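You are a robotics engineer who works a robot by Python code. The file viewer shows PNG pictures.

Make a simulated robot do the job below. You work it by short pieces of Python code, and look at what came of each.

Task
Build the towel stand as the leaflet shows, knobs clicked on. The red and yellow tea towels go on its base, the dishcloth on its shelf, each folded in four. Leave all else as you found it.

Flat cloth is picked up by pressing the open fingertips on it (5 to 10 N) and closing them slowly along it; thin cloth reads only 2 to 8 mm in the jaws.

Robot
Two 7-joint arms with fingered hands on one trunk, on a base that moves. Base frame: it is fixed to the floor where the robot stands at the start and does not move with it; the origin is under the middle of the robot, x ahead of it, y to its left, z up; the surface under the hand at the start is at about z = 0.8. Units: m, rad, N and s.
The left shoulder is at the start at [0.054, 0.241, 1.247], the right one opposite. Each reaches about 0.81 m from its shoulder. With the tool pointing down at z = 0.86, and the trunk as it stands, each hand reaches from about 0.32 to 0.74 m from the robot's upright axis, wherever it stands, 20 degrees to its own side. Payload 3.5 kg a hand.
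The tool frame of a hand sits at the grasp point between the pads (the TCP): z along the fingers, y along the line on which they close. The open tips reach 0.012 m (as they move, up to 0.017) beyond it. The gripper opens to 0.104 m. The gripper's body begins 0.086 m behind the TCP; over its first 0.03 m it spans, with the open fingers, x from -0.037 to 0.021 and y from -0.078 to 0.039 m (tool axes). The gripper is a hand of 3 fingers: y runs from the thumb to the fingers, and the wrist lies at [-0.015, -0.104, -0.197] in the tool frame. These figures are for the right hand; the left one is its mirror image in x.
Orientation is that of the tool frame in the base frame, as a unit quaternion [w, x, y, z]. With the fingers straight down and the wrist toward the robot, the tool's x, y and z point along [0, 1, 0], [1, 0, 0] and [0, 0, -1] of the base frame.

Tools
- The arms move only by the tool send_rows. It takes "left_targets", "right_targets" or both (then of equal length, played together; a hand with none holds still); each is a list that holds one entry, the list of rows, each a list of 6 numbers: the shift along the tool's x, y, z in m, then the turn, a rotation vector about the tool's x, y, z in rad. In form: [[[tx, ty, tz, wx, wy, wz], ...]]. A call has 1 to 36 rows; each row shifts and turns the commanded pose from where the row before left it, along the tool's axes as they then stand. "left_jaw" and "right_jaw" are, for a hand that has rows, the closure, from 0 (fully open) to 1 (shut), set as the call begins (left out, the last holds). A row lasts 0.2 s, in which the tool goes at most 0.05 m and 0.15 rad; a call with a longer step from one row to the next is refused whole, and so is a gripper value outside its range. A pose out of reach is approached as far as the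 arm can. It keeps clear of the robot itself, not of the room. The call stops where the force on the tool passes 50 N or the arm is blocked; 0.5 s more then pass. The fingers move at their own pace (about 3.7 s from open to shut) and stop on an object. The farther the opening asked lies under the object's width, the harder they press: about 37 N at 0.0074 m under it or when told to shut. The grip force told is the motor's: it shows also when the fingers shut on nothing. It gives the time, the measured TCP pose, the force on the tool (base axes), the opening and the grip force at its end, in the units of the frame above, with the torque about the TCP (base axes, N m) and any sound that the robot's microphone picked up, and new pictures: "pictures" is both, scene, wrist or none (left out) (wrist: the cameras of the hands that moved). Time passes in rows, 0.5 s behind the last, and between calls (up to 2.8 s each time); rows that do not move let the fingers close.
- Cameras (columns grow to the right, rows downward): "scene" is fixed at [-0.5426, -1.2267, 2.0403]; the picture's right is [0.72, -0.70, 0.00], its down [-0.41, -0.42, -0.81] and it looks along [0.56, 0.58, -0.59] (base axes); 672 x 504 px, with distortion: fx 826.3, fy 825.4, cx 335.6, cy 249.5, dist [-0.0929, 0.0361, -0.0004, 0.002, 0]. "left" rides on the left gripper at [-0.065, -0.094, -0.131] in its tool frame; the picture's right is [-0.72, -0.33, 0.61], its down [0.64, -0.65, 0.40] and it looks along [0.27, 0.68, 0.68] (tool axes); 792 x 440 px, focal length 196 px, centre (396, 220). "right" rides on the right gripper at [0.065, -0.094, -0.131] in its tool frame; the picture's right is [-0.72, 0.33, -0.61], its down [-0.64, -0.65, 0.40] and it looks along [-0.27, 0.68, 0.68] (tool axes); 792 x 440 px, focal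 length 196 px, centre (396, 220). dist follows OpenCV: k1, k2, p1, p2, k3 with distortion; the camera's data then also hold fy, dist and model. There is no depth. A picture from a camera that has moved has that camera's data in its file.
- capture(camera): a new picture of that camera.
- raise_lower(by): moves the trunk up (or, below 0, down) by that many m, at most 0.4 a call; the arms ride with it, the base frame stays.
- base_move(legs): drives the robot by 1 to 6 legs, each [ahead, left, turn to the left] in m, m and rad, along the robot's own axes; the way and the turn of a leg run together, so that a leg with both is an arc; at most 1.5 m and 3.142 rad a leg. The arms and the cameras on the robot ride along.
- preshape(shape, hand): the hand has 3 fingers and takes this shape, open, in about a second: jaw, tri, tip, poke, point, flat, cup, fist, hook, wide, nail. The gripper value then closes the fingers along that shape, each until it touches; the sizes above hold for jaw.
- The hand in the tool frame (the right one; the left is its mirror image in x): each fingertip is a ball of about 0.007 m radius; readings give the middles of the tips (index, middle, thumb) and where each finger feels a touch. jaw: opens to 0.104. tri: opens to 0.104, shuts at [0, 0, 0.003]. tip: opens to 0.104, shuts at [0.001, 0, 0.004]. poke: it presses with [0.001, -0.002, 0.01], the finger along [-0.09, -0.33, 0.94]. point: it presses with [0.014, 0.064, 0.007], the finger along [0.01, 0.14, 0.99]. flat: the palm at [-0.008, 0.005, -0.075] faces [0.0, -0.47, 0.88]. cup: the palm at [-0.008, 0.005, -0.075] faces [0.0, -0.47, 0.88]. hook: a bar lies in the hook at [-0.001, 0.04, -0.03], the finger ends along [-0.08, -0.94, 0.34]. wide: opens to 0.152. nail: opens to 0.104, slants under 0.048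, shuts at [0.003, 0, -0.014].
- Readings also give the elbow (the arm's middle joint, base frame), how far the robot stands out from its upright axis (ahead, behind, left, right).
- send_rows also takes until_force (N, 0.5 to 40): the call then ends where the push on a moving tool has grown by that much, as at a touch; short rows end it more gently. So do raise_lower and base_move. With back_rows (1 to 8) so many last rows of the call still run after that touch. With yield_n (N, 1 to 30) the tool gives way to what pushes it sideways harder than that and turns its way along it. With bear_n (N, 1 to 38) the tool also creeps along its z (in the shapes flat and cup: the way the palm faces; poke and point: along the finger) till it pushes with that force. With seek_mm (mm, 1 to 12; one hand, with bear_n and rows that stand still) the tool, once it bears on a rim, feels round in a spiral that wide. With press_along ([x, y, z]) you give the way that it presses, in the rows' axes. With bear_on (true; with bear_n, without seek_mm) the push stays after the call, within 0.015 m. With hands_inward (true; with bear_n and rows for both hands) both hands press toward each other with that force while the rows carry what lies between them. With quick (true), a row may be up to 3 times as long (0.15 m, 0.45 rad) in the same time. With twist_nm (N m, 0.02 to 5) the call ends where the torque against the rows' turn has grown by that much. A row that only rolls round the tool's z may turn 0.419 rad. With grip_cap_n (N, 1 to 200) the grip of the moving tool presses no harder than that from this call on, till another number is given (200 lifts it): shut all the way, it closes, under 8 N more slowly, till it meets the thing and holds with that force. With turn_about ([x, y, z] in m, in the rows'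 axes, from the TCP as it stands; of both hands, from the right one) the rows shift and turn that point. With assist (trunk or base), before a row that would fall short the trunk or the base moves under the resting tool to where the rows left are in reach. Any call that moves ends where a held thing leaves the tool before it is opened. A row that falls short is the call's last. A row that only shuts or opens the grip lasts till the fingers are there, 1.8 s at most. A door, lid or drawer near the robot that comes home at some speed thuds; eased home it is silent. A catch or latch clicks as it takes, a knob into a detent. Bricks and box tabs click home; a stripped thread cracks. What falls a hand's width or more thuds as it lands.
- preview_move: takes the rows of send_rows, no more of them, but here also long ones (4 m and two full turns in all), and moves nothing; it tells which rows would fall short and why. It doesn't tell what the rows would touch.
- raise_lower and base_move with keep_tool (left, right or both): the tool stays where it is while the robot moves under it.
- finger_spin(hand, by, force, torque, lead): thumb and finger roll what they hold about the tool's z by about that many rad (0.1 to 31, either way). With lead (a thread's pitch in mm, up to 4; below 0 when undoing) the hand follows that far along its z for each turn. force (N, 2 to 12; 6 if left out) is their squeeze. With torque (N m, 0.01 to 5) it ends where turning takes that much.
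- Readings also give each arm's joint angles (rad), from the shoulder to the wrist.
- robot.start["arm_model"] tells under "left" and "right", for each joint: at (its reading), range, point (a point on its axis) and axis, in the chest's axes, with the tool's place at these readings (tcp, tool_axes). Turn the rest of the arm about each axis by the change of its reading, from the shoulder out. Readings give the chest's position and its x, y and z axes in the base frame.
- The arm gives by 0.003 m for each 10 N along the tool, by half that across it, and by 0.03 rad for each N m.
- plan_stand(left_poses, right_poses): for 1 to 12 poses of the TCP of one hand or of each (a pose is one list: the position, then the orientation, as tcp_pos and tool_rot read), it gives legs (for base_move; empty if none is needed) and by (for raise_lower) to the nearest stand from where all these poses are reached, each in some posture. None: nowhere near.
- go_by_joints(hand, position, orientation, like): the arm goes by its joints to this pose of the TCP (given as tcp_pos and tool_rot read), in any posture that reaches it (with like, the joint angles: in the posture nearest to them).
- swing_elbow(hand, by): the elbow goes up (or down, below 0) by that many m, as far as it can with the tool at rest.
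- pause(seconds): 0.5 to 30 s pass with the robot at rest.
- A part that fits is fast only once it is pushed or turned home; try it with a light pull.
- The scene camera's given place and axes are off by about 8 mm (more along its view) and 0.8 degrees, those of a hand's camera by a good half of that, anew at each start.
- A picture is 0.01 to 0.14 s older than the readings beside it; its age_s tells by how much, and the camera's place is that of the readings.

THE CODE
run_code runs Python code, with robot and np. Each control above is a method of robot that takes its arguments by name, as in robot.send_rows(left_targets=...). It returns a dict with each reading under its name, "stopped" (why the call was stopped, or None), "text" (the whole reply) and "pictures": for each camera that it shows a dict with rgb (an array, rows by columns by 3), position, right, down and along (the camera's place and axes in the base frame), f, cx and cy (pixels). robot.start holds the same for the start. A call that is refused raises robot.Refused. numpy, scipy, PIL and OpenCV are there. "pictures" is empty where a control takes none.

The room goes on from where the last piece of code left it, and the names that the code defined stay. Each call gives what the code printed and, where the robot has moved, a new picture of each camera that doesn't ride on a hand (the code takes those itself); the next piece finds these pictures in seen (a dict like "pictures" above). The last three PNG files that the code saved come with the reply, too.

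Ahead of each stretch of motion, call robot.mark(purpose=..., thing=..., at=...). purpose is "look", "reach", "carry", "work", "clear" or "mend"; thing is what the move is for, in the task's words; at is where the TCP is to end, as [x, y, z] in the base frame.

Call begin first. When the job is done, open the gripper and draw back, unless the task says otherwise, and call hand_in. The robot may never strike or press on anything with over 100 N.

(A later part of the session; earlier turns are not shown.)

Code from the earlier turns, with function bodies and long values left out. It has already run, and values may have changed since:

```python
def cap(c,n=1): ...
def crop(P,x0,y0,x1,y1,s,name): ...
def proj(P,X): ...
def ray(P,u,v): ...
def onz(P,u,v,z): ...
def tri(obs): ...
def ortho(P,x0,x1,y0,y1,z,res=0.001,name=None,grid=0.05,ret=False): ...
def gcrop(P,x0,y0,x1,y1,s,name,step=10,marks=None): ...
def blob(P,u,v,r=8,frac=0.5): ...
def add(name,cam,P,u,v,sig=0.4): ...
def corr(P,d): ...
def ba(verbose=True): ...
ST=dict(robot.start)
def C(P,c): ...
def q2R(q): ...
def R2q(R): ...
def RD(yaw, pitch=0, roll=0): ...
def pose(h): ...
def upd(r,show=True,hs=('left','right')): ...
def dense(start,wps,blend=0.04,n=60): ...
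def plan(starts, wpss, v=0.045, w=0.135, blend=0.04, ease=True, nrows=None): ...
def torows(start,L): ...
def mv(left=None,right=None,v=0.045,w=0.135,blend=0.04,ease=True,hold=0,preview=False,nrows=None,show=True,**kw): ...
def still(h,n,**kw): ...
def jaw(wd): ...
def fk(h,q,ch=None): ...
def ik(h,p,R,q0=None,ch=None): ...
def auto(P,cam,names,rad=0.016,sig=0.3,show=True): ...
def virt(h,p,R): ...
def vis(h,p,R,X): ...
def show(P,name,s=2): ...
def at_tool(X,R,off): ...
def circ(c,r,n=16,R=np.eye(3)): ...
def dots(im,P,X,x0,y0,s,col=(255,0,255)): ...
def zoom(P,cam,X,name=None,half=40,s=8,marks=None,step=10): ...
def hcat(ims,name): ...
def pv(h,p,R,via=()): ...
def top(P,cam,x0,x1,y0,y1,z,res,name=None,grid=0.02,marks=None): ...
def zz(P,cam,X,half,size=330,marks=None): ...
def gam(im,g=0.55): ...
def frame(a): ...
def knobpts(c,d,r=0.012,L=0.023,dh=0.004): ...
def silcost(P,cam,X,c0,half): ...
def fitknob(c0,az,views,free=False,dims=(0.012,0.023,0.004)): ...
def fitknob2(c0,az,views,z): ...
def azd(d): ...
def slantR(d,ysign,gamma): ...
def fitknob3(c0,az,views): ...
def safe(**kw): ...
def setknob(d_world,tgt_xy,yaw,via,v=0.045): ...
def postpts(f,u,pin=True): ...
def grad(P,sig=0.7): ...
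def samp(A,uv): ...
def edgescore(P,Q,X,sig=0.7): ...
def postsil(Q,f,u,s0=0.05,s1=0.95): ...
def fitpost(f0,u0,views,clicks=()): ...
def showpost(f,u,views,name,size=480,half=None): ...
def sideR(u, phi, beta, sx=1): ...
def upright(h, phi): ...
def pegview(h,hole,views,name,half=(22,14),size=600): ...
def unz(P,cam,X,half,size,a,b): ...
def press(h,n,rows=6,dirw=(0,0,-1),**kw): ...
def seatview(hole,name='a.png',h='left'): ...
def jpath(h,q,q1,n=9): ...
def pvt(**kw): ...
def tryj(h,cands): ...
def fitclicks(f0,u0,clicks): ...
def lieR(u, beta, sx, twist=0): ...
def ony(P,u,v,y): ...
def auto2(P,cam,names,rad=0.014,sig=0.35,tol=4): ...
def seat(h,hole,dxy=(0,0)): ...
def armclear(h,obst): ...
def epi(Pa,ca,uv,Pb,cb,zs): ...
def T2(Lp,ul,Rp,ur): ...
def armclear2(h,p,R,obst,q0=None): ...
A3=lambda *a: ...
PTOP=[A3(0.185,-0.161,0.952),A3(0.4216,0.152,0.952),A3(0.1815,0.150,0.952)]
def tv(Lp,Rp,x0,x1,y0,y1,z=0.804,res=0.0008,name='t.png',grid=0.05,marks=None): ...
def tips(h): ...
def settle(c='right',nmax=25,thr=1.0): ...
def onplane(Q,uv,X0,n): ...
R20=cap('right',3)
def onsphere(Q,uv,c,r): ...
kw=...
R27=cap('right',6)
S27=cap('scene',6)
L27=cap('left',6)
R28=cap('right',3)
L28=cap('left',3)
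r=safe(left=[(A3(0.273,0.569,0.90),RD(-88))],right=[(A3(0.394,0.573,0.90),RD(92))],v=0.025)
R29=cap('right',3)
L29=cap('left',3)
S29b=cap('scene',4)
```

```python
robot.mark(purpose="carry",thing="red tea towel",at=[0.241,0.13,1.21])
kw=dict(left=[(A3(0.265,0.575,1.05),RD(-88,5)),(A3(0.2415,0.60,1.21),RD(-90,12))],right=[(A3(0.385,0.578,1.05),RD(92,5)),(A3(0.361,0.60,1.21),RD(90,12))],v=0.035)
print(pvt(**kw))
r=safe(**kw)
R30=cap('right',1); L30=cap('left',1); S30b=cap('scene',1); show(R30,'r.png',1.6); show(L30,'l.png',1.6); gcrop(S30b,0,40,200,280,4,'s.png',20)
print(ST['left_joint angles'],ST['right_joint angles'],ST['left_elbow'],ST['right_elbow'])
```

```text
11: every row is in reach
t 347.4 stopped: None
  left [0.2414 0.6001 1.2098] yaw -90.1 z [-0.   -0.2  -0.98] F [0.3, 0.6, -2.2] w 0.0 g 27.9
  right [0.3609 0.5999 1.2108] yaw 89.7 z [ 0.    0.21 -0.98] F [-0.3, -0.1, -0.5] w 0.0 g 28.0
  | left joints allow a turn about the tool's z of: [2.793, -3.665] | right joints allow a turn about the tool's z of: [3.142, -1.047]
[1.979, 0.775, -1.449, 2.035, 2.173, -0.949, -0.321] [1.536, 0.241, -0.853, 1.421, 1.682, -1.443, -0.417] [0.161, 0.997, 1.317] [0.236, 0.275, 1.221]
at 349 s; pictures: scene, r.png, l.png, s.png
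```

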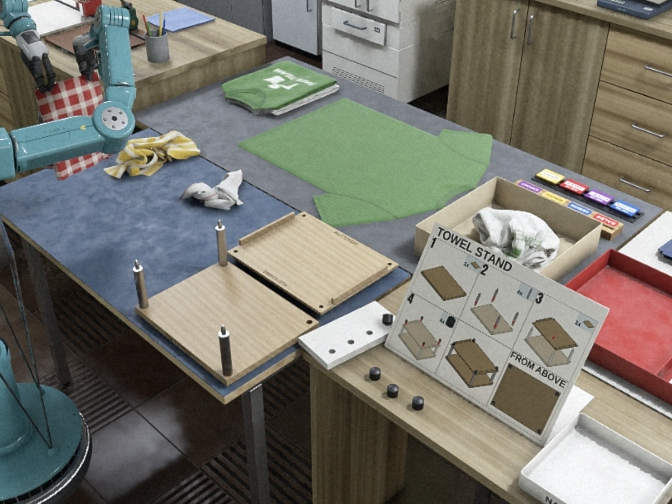

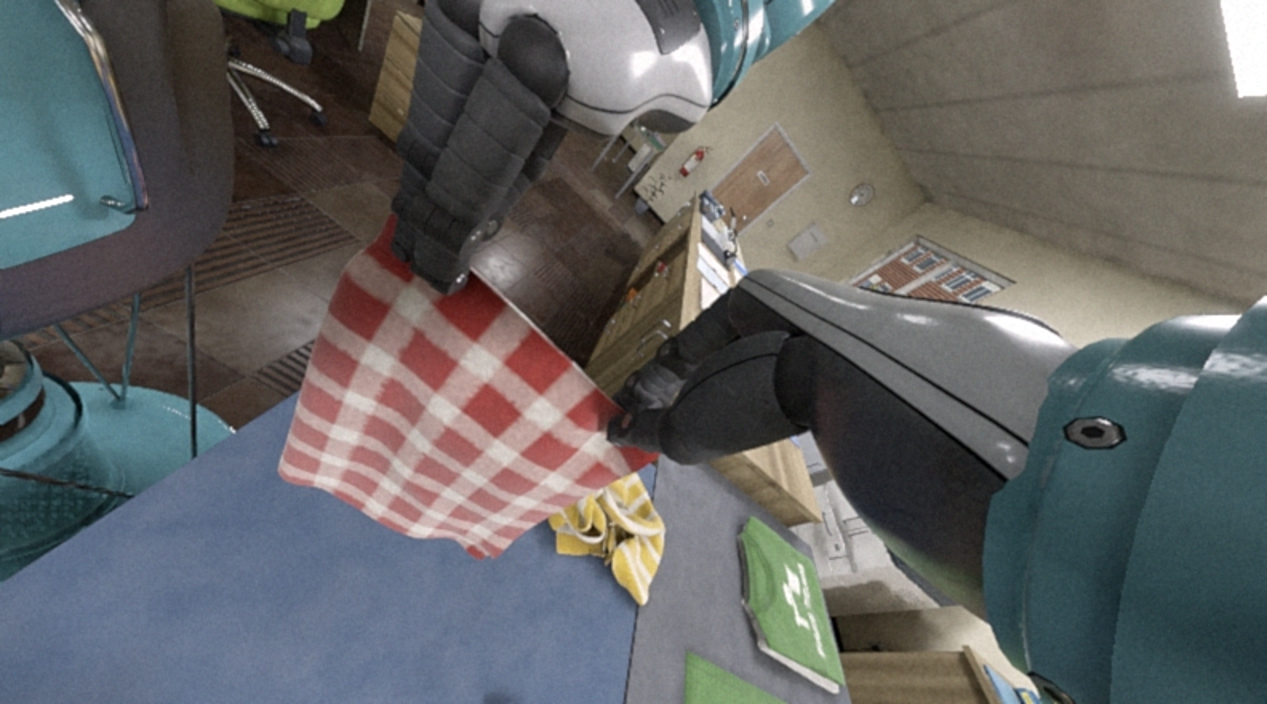

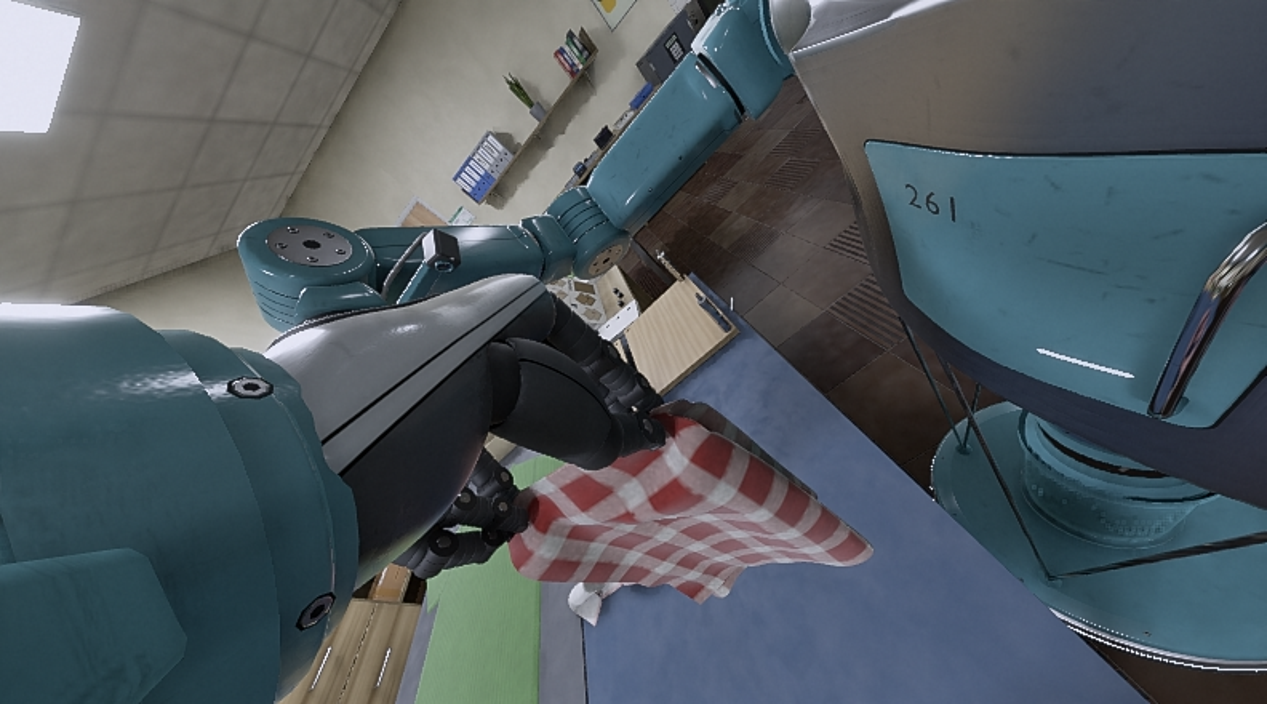

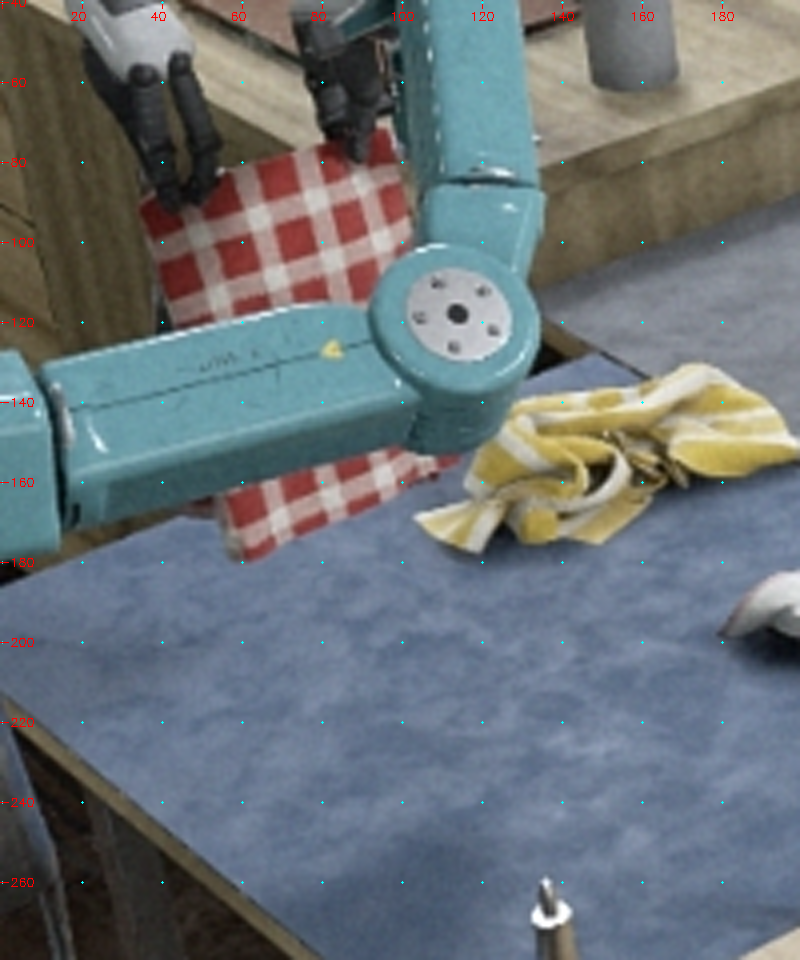

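```python
r=upd(robot.base_move(legs=[[0.0,-0.48,0.0]]))
print(ST['robot x, y, heading'])
settle('left')
R31=cap('right',3); L31=cap('left',3); S31=cap('scene',4); show(R31,'r.png',1.6); show(L31,'l.png',1.6); gcrop(S31,90,100,340,400,3,'s.png',20)
xl,xr=0.2415,0.361
for y,z,pt in [(0.16,1.085,8),(0.10,1.06,5),(0.0,0.96,0),(-0.11,0.85,0)]:
    print(armclear2('left',A3(xl,y,z),RD(-90,pt),PTOP),armclear2('right',A3(xr,y,z),RD(90,pt),PTOP))
```

```text
t 352.0 stopped: None
  left [0.2414 0.1206 1.2098] yaw -90.3 z [-0.   -0.2  -0.98] F [0.8, 0.3, -1.5] w 0.0 g 27.5
  right [0.3608 0.1202 1.2105] yaw 89.5 z [ 0.    0.21 -0.98] F [0.2, 1.6, -0.4] w 0.0 g 28.0
[-0.1192, 0.0876, 0.004]
settled after 9 t None 0
(array([ 1.79,  0.91, -1.62,  2.17,  1.95, -0.82, -0.42]), np.float64(0.0), [np.float64(0.461), np.float64(0.296), np.float64(0.256)]) (array([ 1.35,  0.18, -1.01,  1.43,  1.52, -1.29, -0.48]), np.float64(0.0), [np.float64(0.161), np.float64(0.251), np.float64(0.27)])
(array([ 1.8 ,  0.67, -1.7 ,  2.11,  1.76, -0.76, -0.2 ]), np.float64(0.0), [np.float64(0.395), np.float64(0.265), np.float64(0.216)]) (array([ 1.29,  0.33, -1.  ,  1.53,  1.54, -1.34, -0.53]), np.float64(0.0), [np.float64(0.155), np.float64(0.252), np.float64(0.278)])
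(array([ 1.6 ,  0.26, -1.78,  1.84,  1.42, -0.72,  0.04]), np.float64(0.0), [np.float64(0.252), np.float64(0.205), np.float64(0.129)]) (array([ 1.11,  0.55, -1.02,  1.58,  1.53, -1.3 , -0.75]), np.float64(0.0), [np.float64(0.15), np.float64(0.239), np.float64(0.281)])
(array([ 1.39, -0.16, -1.92,  1.28,  1.43, -0.56, -0.08]), np.float64(0.0), [np.float64(0.111), np.float64(0.187), np.float64(0.113)]) (array([ 0.9 ,  0.7 , -0.97,  1.38,  1.61, -1.21, -1.18]), np.float64(0.0), [np.float64(0.1), np.float64(0.3), np.float64(0.348)])
at 355 s; pictures: scene, r.png, l.png, s.png
```

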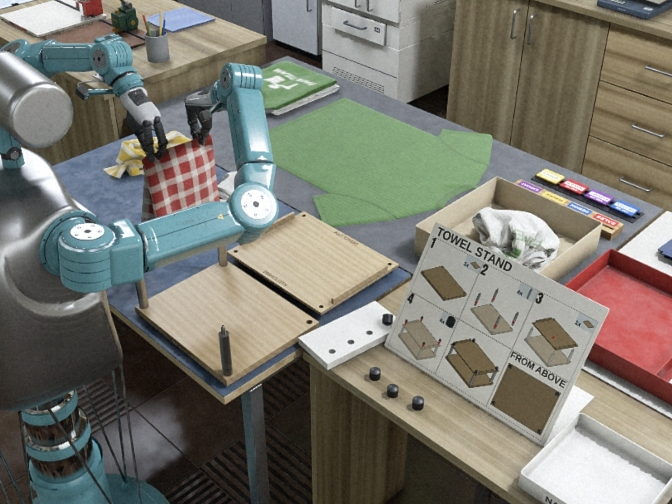

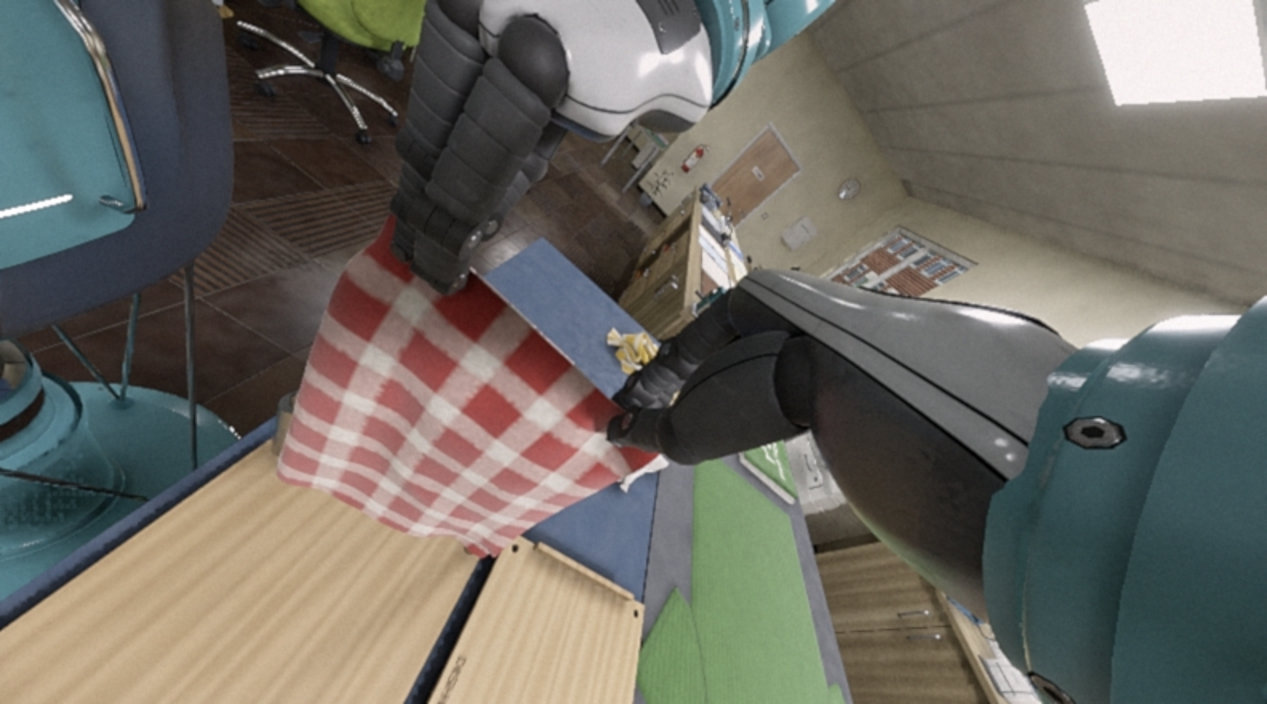

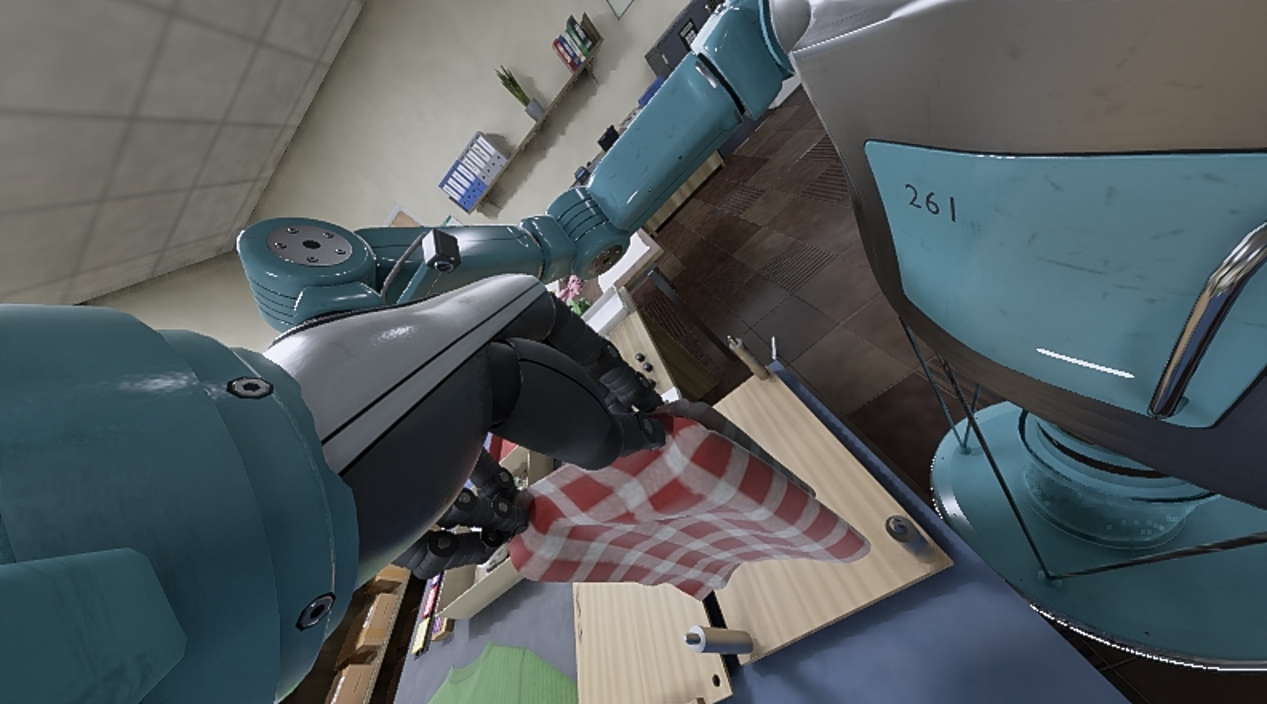

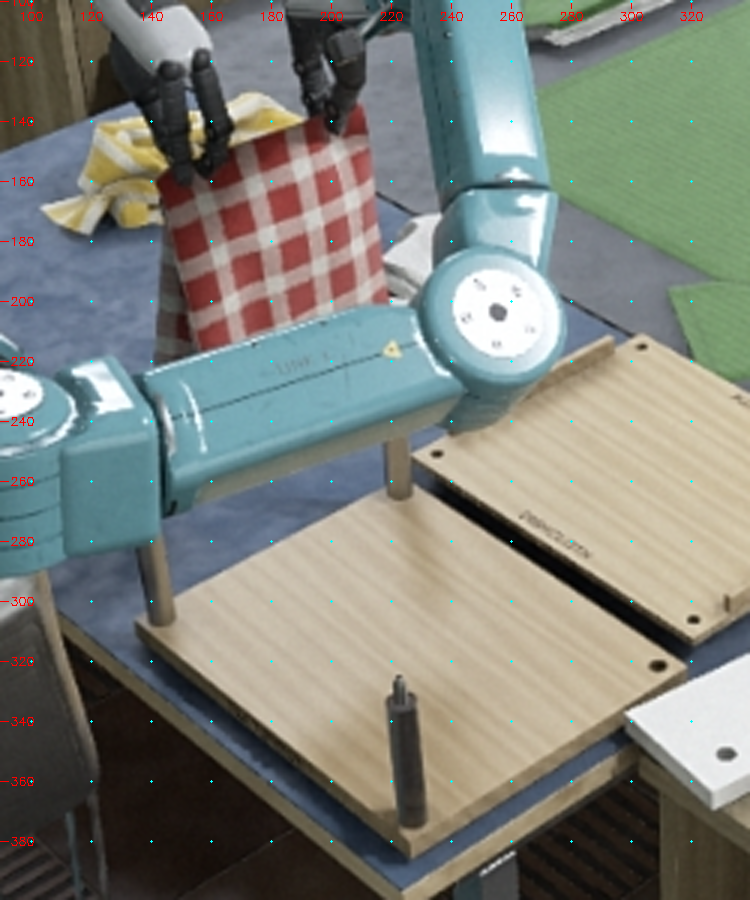

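```python
robot.mark(purpose="carry",thing="red tea towel",at=[xl,-0.11,0.845])
kw=dict(left=[(A3(xl,0.15,1.085),RD(-90,6)),(A3(xl,0.09,1.04),RD(-90,2)),(A3(xl,-0.085,0.875),RD(-90,-12)),(A3(xl,-0.113,0.846),RD(-90,-15))],
        right=[(A3(xr,0.15,1.085),RD(90,12)),(A3(xr,0.09,1.04),RD(90,12)),(A3(xr,-0.085,0.875),RD(90,18)),(A3(xr,-0.113,0.846),RD(90,20))],v=0.028,blend=0.02)
print(pvt(**kw)); print(armclear2('left',*kw['left'][-1],PTOP),armclear2('right',*kw['right'][-1],PTOP))
r=safe(**kw)
print(armclear('left',PTOP),armclear('right',PTOP))
R32=cap('right',3); L32=cap('left',3); S32=cap('scene',4); show(R32,'r.png',1.6); show(L32,'l.png',1.6); gcrop(S32,110,200,340,400,4,'s.png',20)
```

```text
19: every row is in reach
(array([ 1.4 , -0.37, -1.93,  1.02,  1.54, -0.84, -0.15]), np.float64(0.0), [np.float64(0.081), np.float64(0.221), np.float64(0.139)]) (array([ 0.72,  0.63, -0.66,  1.15,  1.84, -1.33, -1.56]), np.float64(0.0), [np.float64(0.116), np.float64(0.347), np.float64(0.389)])
t 358.9 stopped: None
  left [ 0.2411 -0.1129  0.8455] yaw -90.0 z [-0.01  0.26 -0.97] F [2.3, 1.4, -0.4] w 0.0 g 27.5
  right [ 0.3601 -0.1131  0.8467] yaw 90.3 z [ 0.    0.34 -0.94] F [0.5, 0.9, 1.7] w 0.0 g 27.8
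  | left joints allow a turn about the tool's z of: [0.175, -0.873] | right joints allow a turn about the tool's z of: [0.873, -1.571]
[[0.347, 0.12, 0.082, 0.093], [0.241, 0.213, 0.251, 0.302], [0.126, 0.114, 0.21, 0.189]] [[0.153, 0.121, 0.163, 0.118], [0.524, 0.39, 0.347, 0.395], [0.409, 0.414, 0.388, 0.39]]
at 359 s; pictures: scene, r.png, l.png, s.png
```

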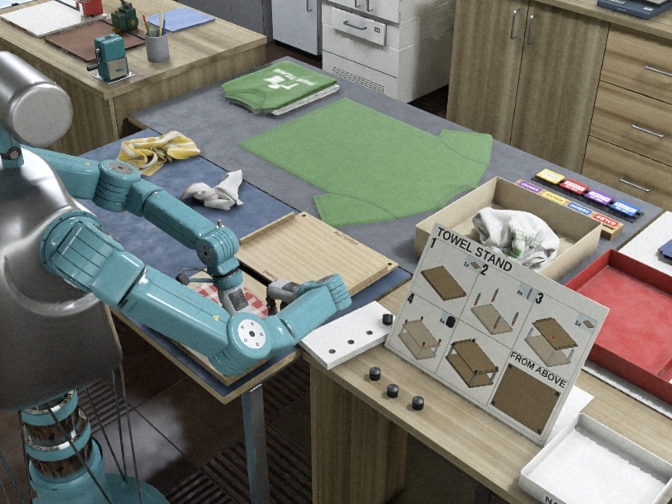

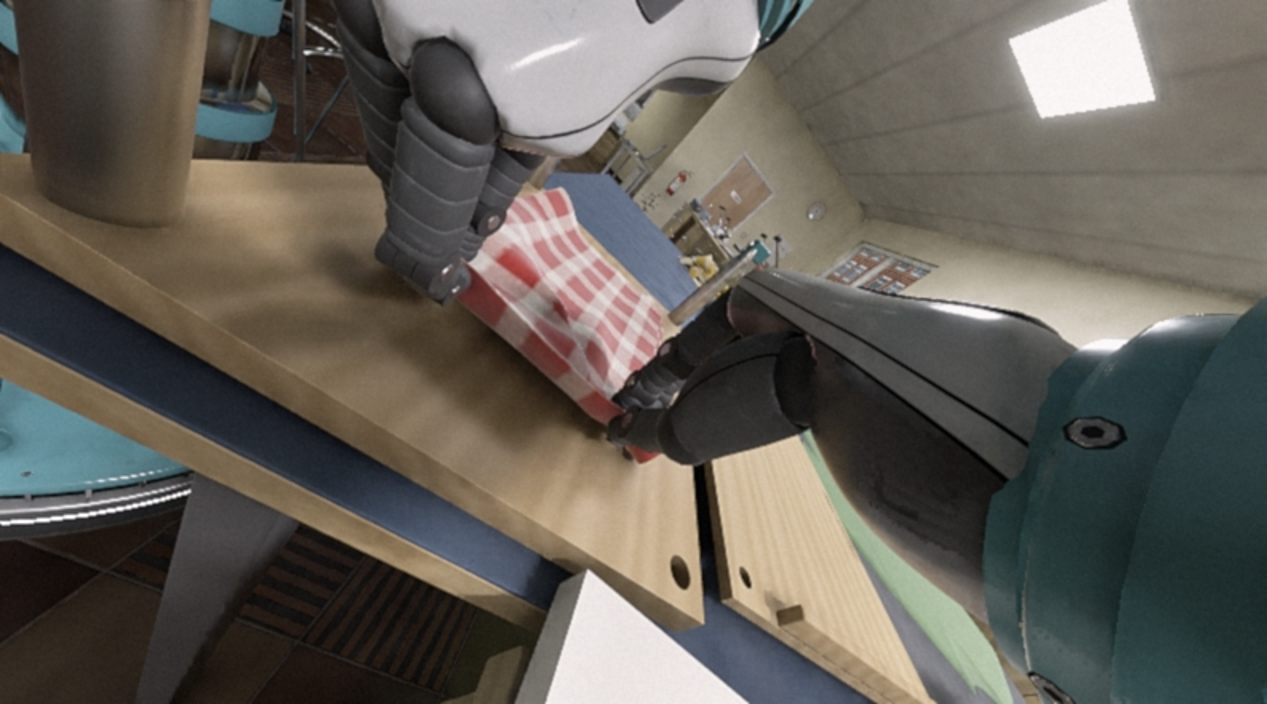

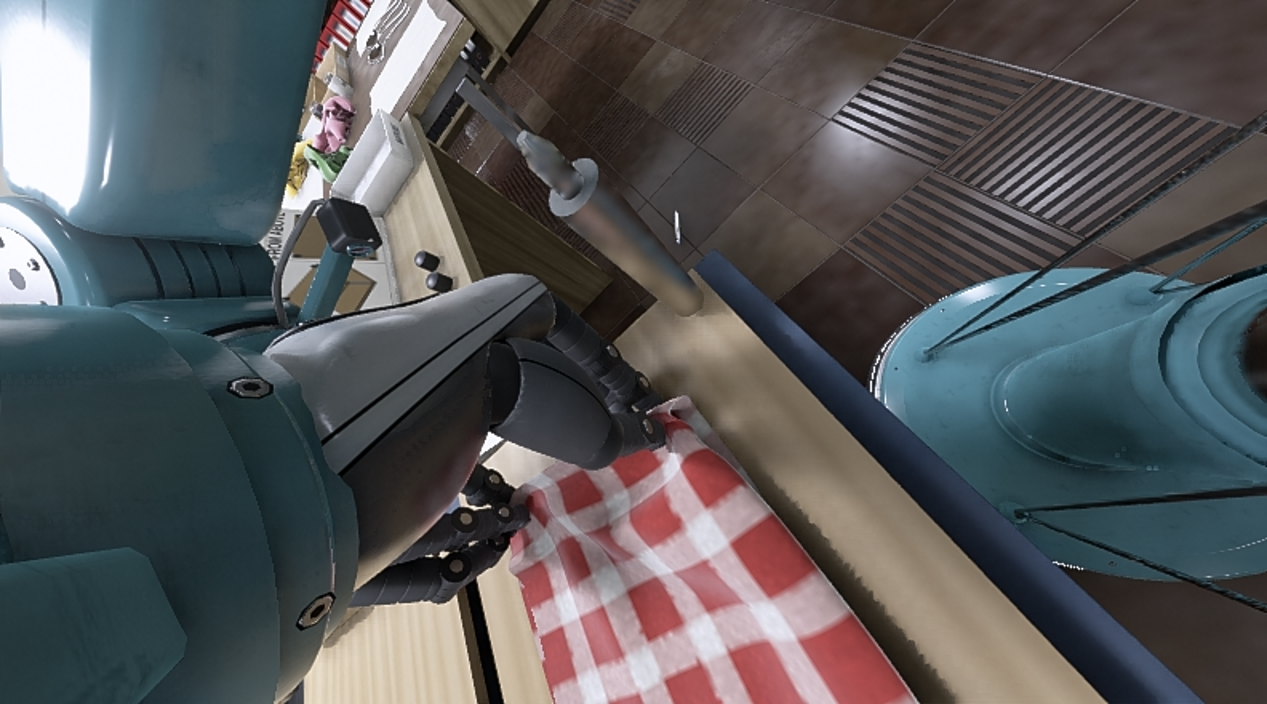

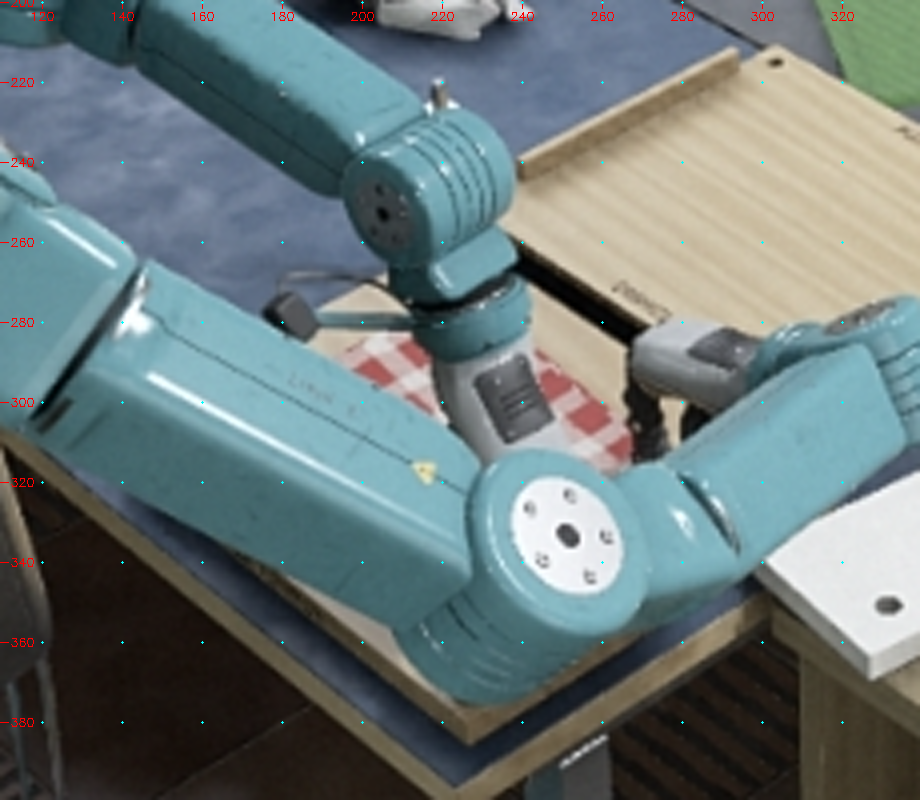

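```python
robot.mark(purpose="clear",thing="red tea towel",at=[0.28,0.22,1.06])
r=still('both',1,left_jaw=jaw(0.03),right_jaw=jaw(0.03))
kw=dict(left=[(A3(xl+0.002,-0.125,0.875),RD(-90,-12)),(A3(0.25,-0.09,1.0),RD(-85,-3)),(A3(0.31,0.20,1.07),RD(-25,0))],
        right=[(A3(xr,-0.13,0.875),RD(90,20)),(A3(xr,-0.13,1.0),RD(80,10)),(A3(0.33,-0.04,1.07),RD(25,0))],v=0.04,blend=0.02)
print(pvt(**kw))
r=safe(**kw,left_jaw=jaw(0.036),right_jaw=jaw(0.036))
R33=cap('right',6); L33=cap('left',6); S33=cap('scene',6); tv(L33,R33,0.14,0.47,-0.2,0.2,z=0.83,res=0.0005); gcrop(S33,110,200,340,400,4,'s.png',20)
```

```text
t 360.0 stopped: None
  left [ 0.2413 -0.1129  0.8457] yaw -90.0 z [-0.    0.26 -0.97] F [1.8, 0.9, -0.5] w 0.0315 g 0.2
  right [ 0.3599 -0.1131  0.8466] yaw 90.1 z [-0.01  0.34 -0.94] F [0.4, 0.6, -0.1] w 0.0312 g 0.0
  | left_mean force: [1.9, 1.11, -0.37] | right_mean force: [0.31, 0.64, 0.28] | left joints allow a turn about the tool's z of: [0.175, -0.873] | right joints allow a turn about the tool's z of: [0.873, -1.571]
14: every row is in reach
t 363.3 stopped: None
  left [0.3089 0.1997 1.072 ] yaw -25.3 z [ 0.  0. -1.] F [0.8, 0.3, -0.6] w 0.0363 g 0.1
  right [ 0.3303 -0.0401  1.0694] yaw 24.4 z [ 0.  0. -1.] F [0.4, 0.3, 0.9] w 0.0359 g 0.0
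  | left joints allow a turn about the tool's z of: [3.84, -2.618] | right joints allow a turn about the tool's z of: [2.618, -3.665]
at 363 s; pictures: scene, t.png, s.png
```

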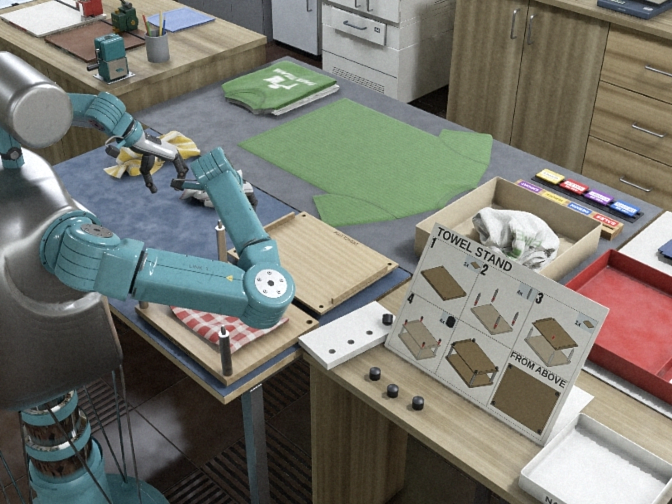

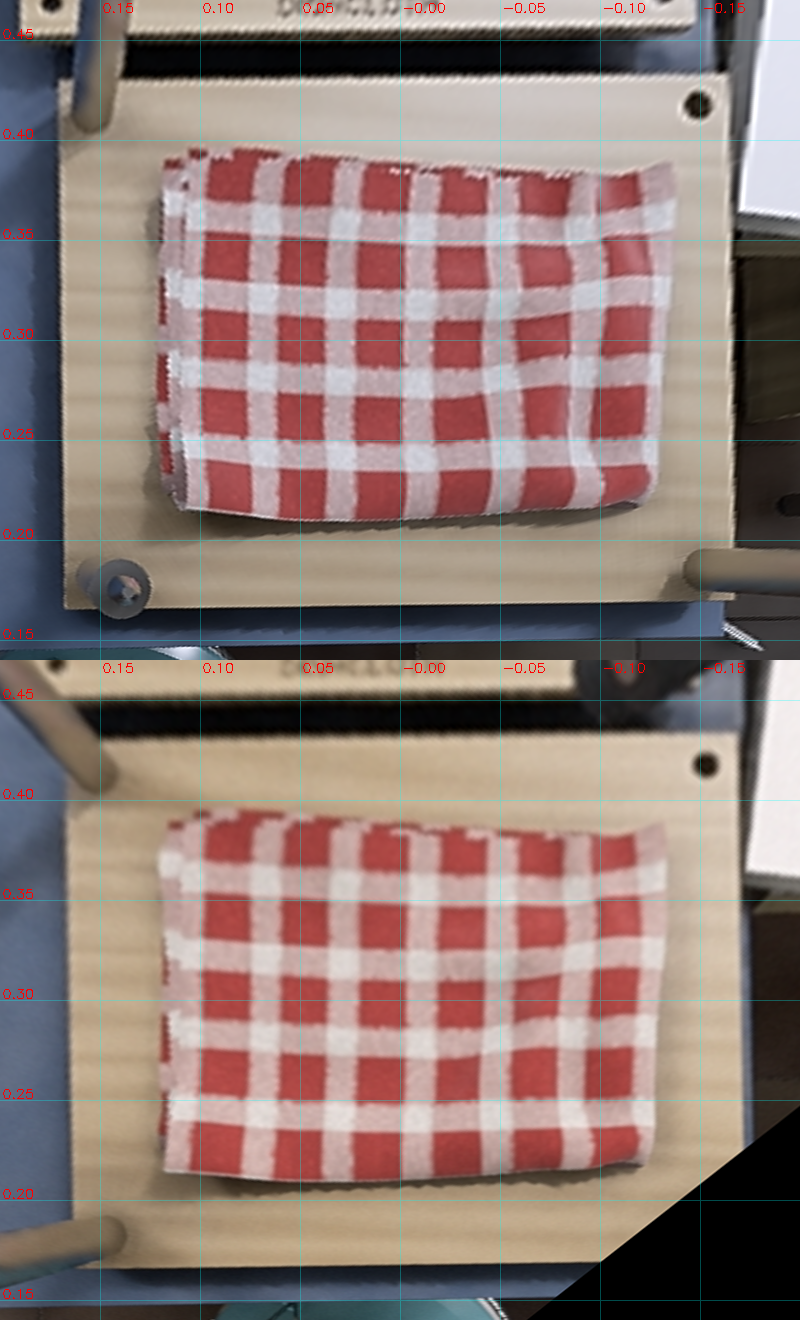

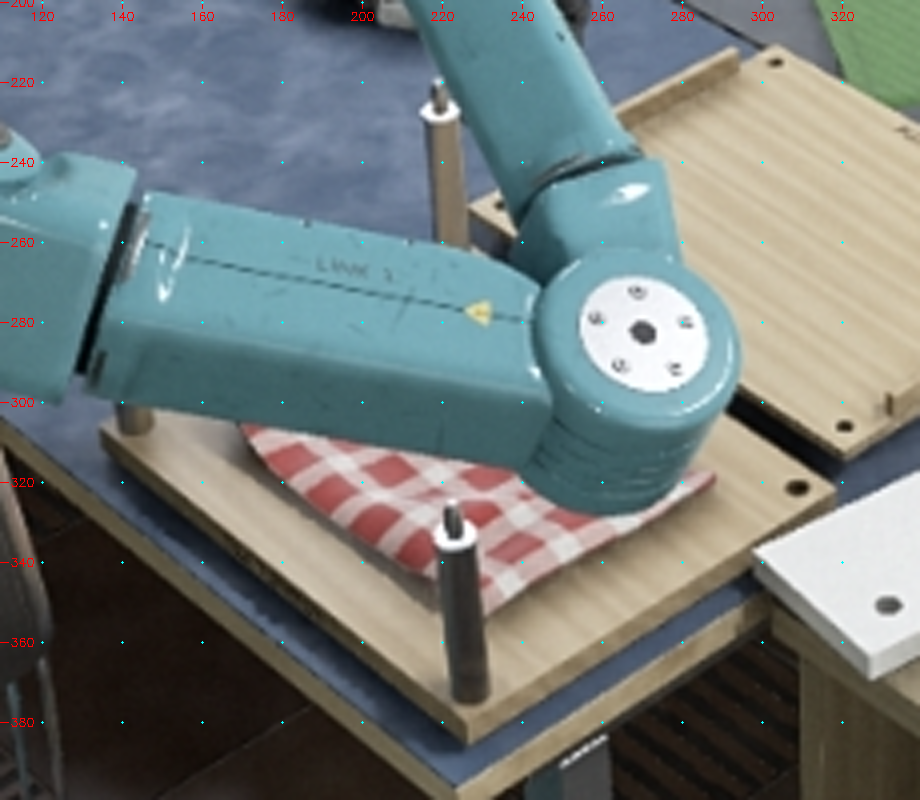

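```python
robot.mark(purpose="reach",thing="yellow tea towel",at=[0.33,0.79,1.07])
r=upd(robot.base_move(legs=[[0.02,0.59,0.0]]))
print(ST['robot x, y, heading'])
R34=cap('right',10); L34=cap('left',10); S34=cap('scene',6); tv(L34,R34,0.42,0.82,0.6,0.98,z=0.81,res=0.0005); show(R34,'r.png',1.6); show(L34,'l.png',1.6)
```

```text
t 366.7 stopped: None
  left [0.3293 0.7894 1.0717] yaw -24.8 z [ 0.  0. -1.] F [1.4, 0.9, -0.2] w 0.0363 g 0.1
  right [0.3512 0.5503 1.0693] yaw 24.7 z [ 0.  0. -1.] F [-0.7, -0.3, 0.0] w 0.0359 g 0.0
[-0.0945, 0.6771, 0.004]
at 367 s; pictures: scene, t.png, r.png, l.png
```

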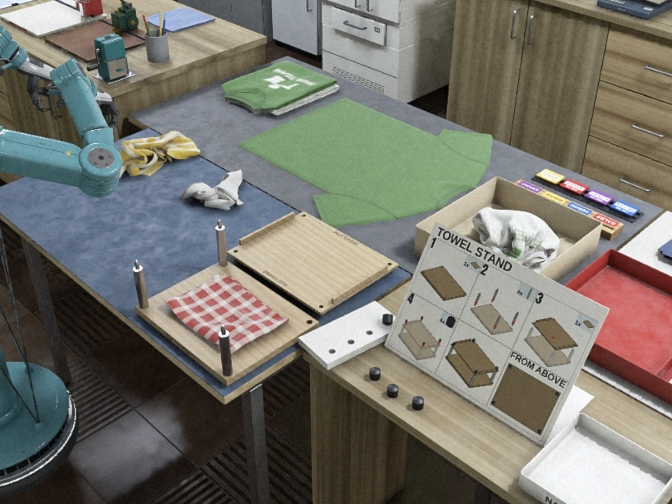

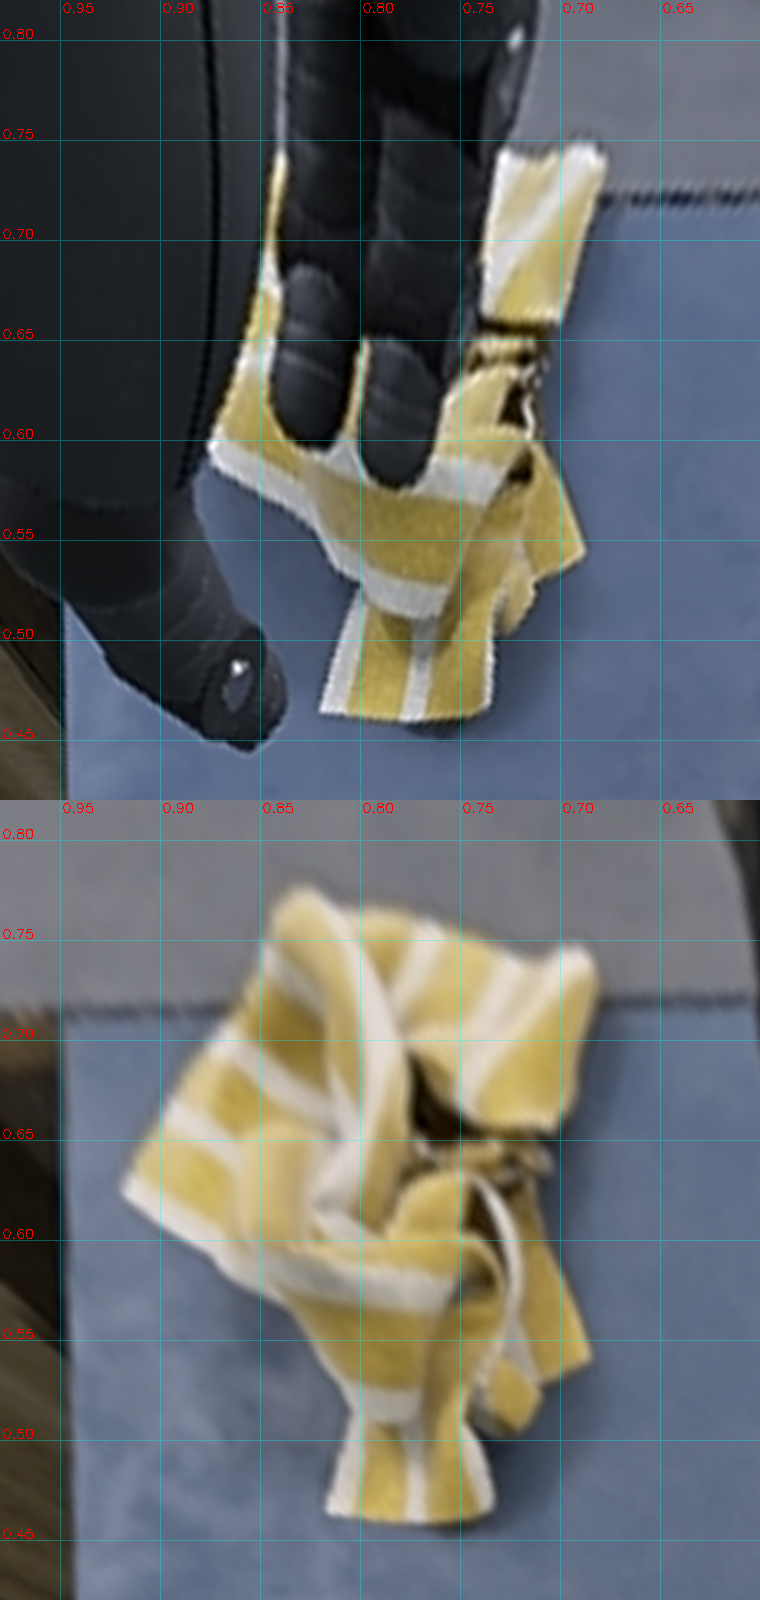

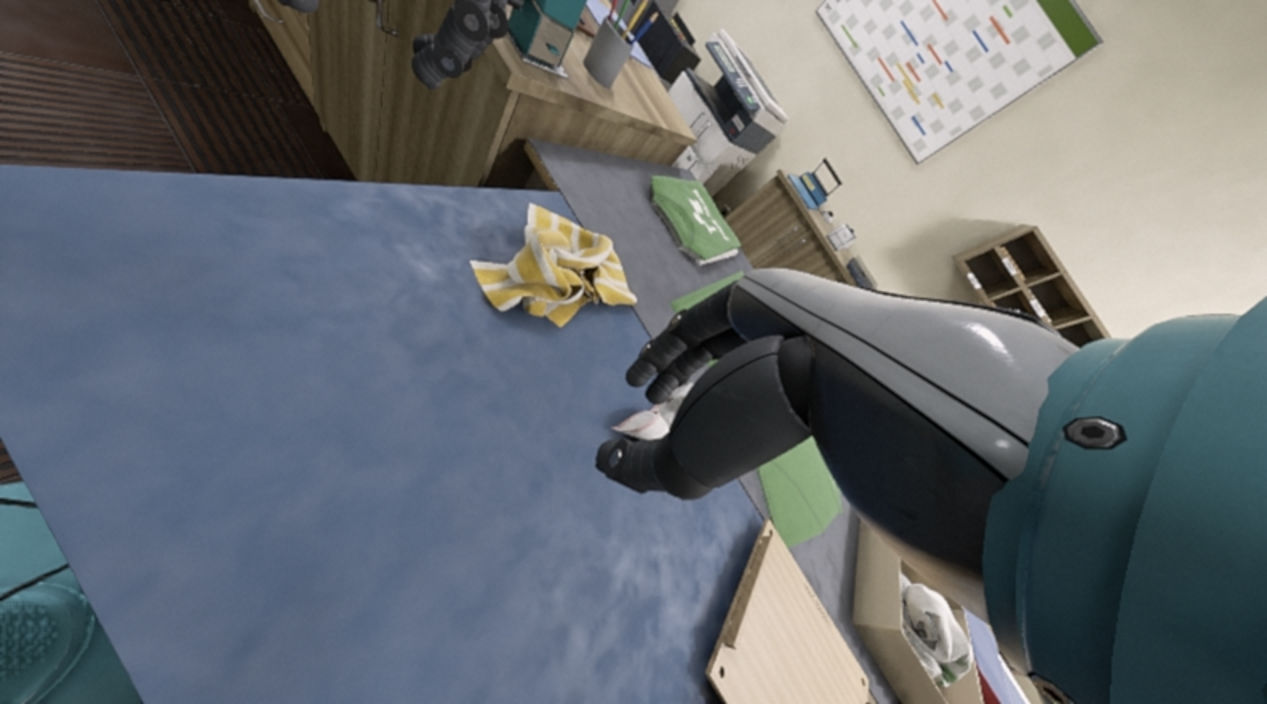

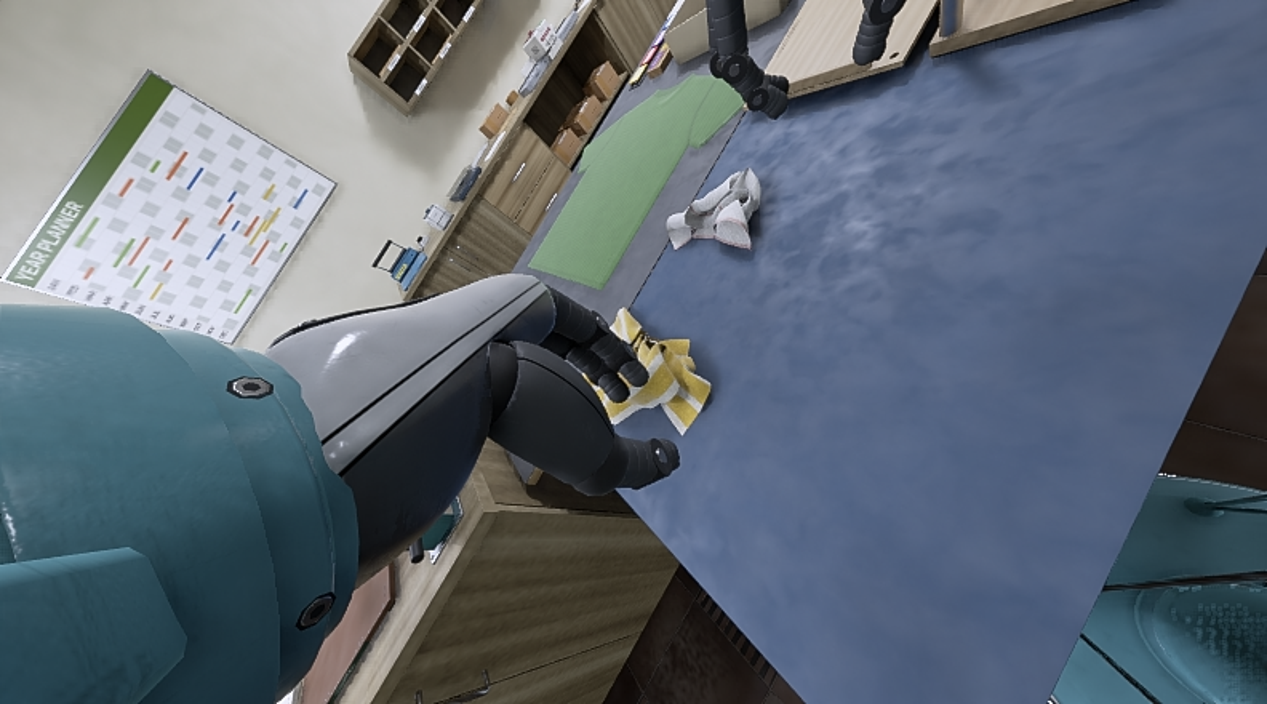

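```python
gcrop(R34,285,115,405,215,9,'r.png',10); gcrop(L34,355,185,455,280,9,'l.png',10); gcrop(R20,30,270,250,400,5,'a.png',10)
for uv in [(331.5,127.5),(294.5,163.5),(350,204),(397,189)]:
    print(uv,epi(R34,'right',uv,R20,'right',[0.80,0.81,0.82,0.83,0.84,0.85]))
```

```text
(331.5, 127.5) [(0.8, [0.634, 0.924], [140.4, 282.9]), (0.81, [0.624, 0.915], [139.6, 283.7]), (0.82, [0.614, 0.907], [138.7, 284.6]), (0.83, [0.604, 0.898], [137.7, 285.6]), (0.84, [0.594, 0.889], [136.7, 286.6]), (0.85, [0.584, 0.88], [135.7, 287.6])]
(294.5, 163.5) [(0.8, [0.471, 0.821], [48.2, 353.1]), (0.81, [0.465, 0.814], [47.4, 354.0]), (0.82, [0.459, 0.808], [46.5, 355.0]), (0.83, [0.454, 0.801], [45.7, 356.0]), (0.84, [0.448, 0.795], [44.8, 357.0]), (0.85, [0.442, 0.789], [43.8, 358.1])]
(350, 204) [(0.8, [0.549, 0.688], [155.1, 374.8]), (0.81, [0.542, 0.685], [154.0, 375.5]), (0.82, [0.534, 0.682], [152.8, 376.2]), (0.83, [0.526, 0.679], [151.5, 376.9]), (0.84, [0.518, 0.676], [150.2, 377.7]), (0.85, [0.51, 0.673], [148.8, 378.5])]
(397, 189) [(0.8, [0.749, 0.685], [240.3, 325.9]), (0.81, [0.736, 0.682], [239.3, 326.5]), (0.82, [0.723, 0.679], [238.2, 327.1]), (0.83, [0.71, 0.676], [237.1, 327.8]), (0.84, [0.697, 0.673], [235.9, 328.5]), (0.85, [0.684, 0.671], [234.6, 329.2])]
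at 367 s; pictures: r.png, l.png, a.png
```

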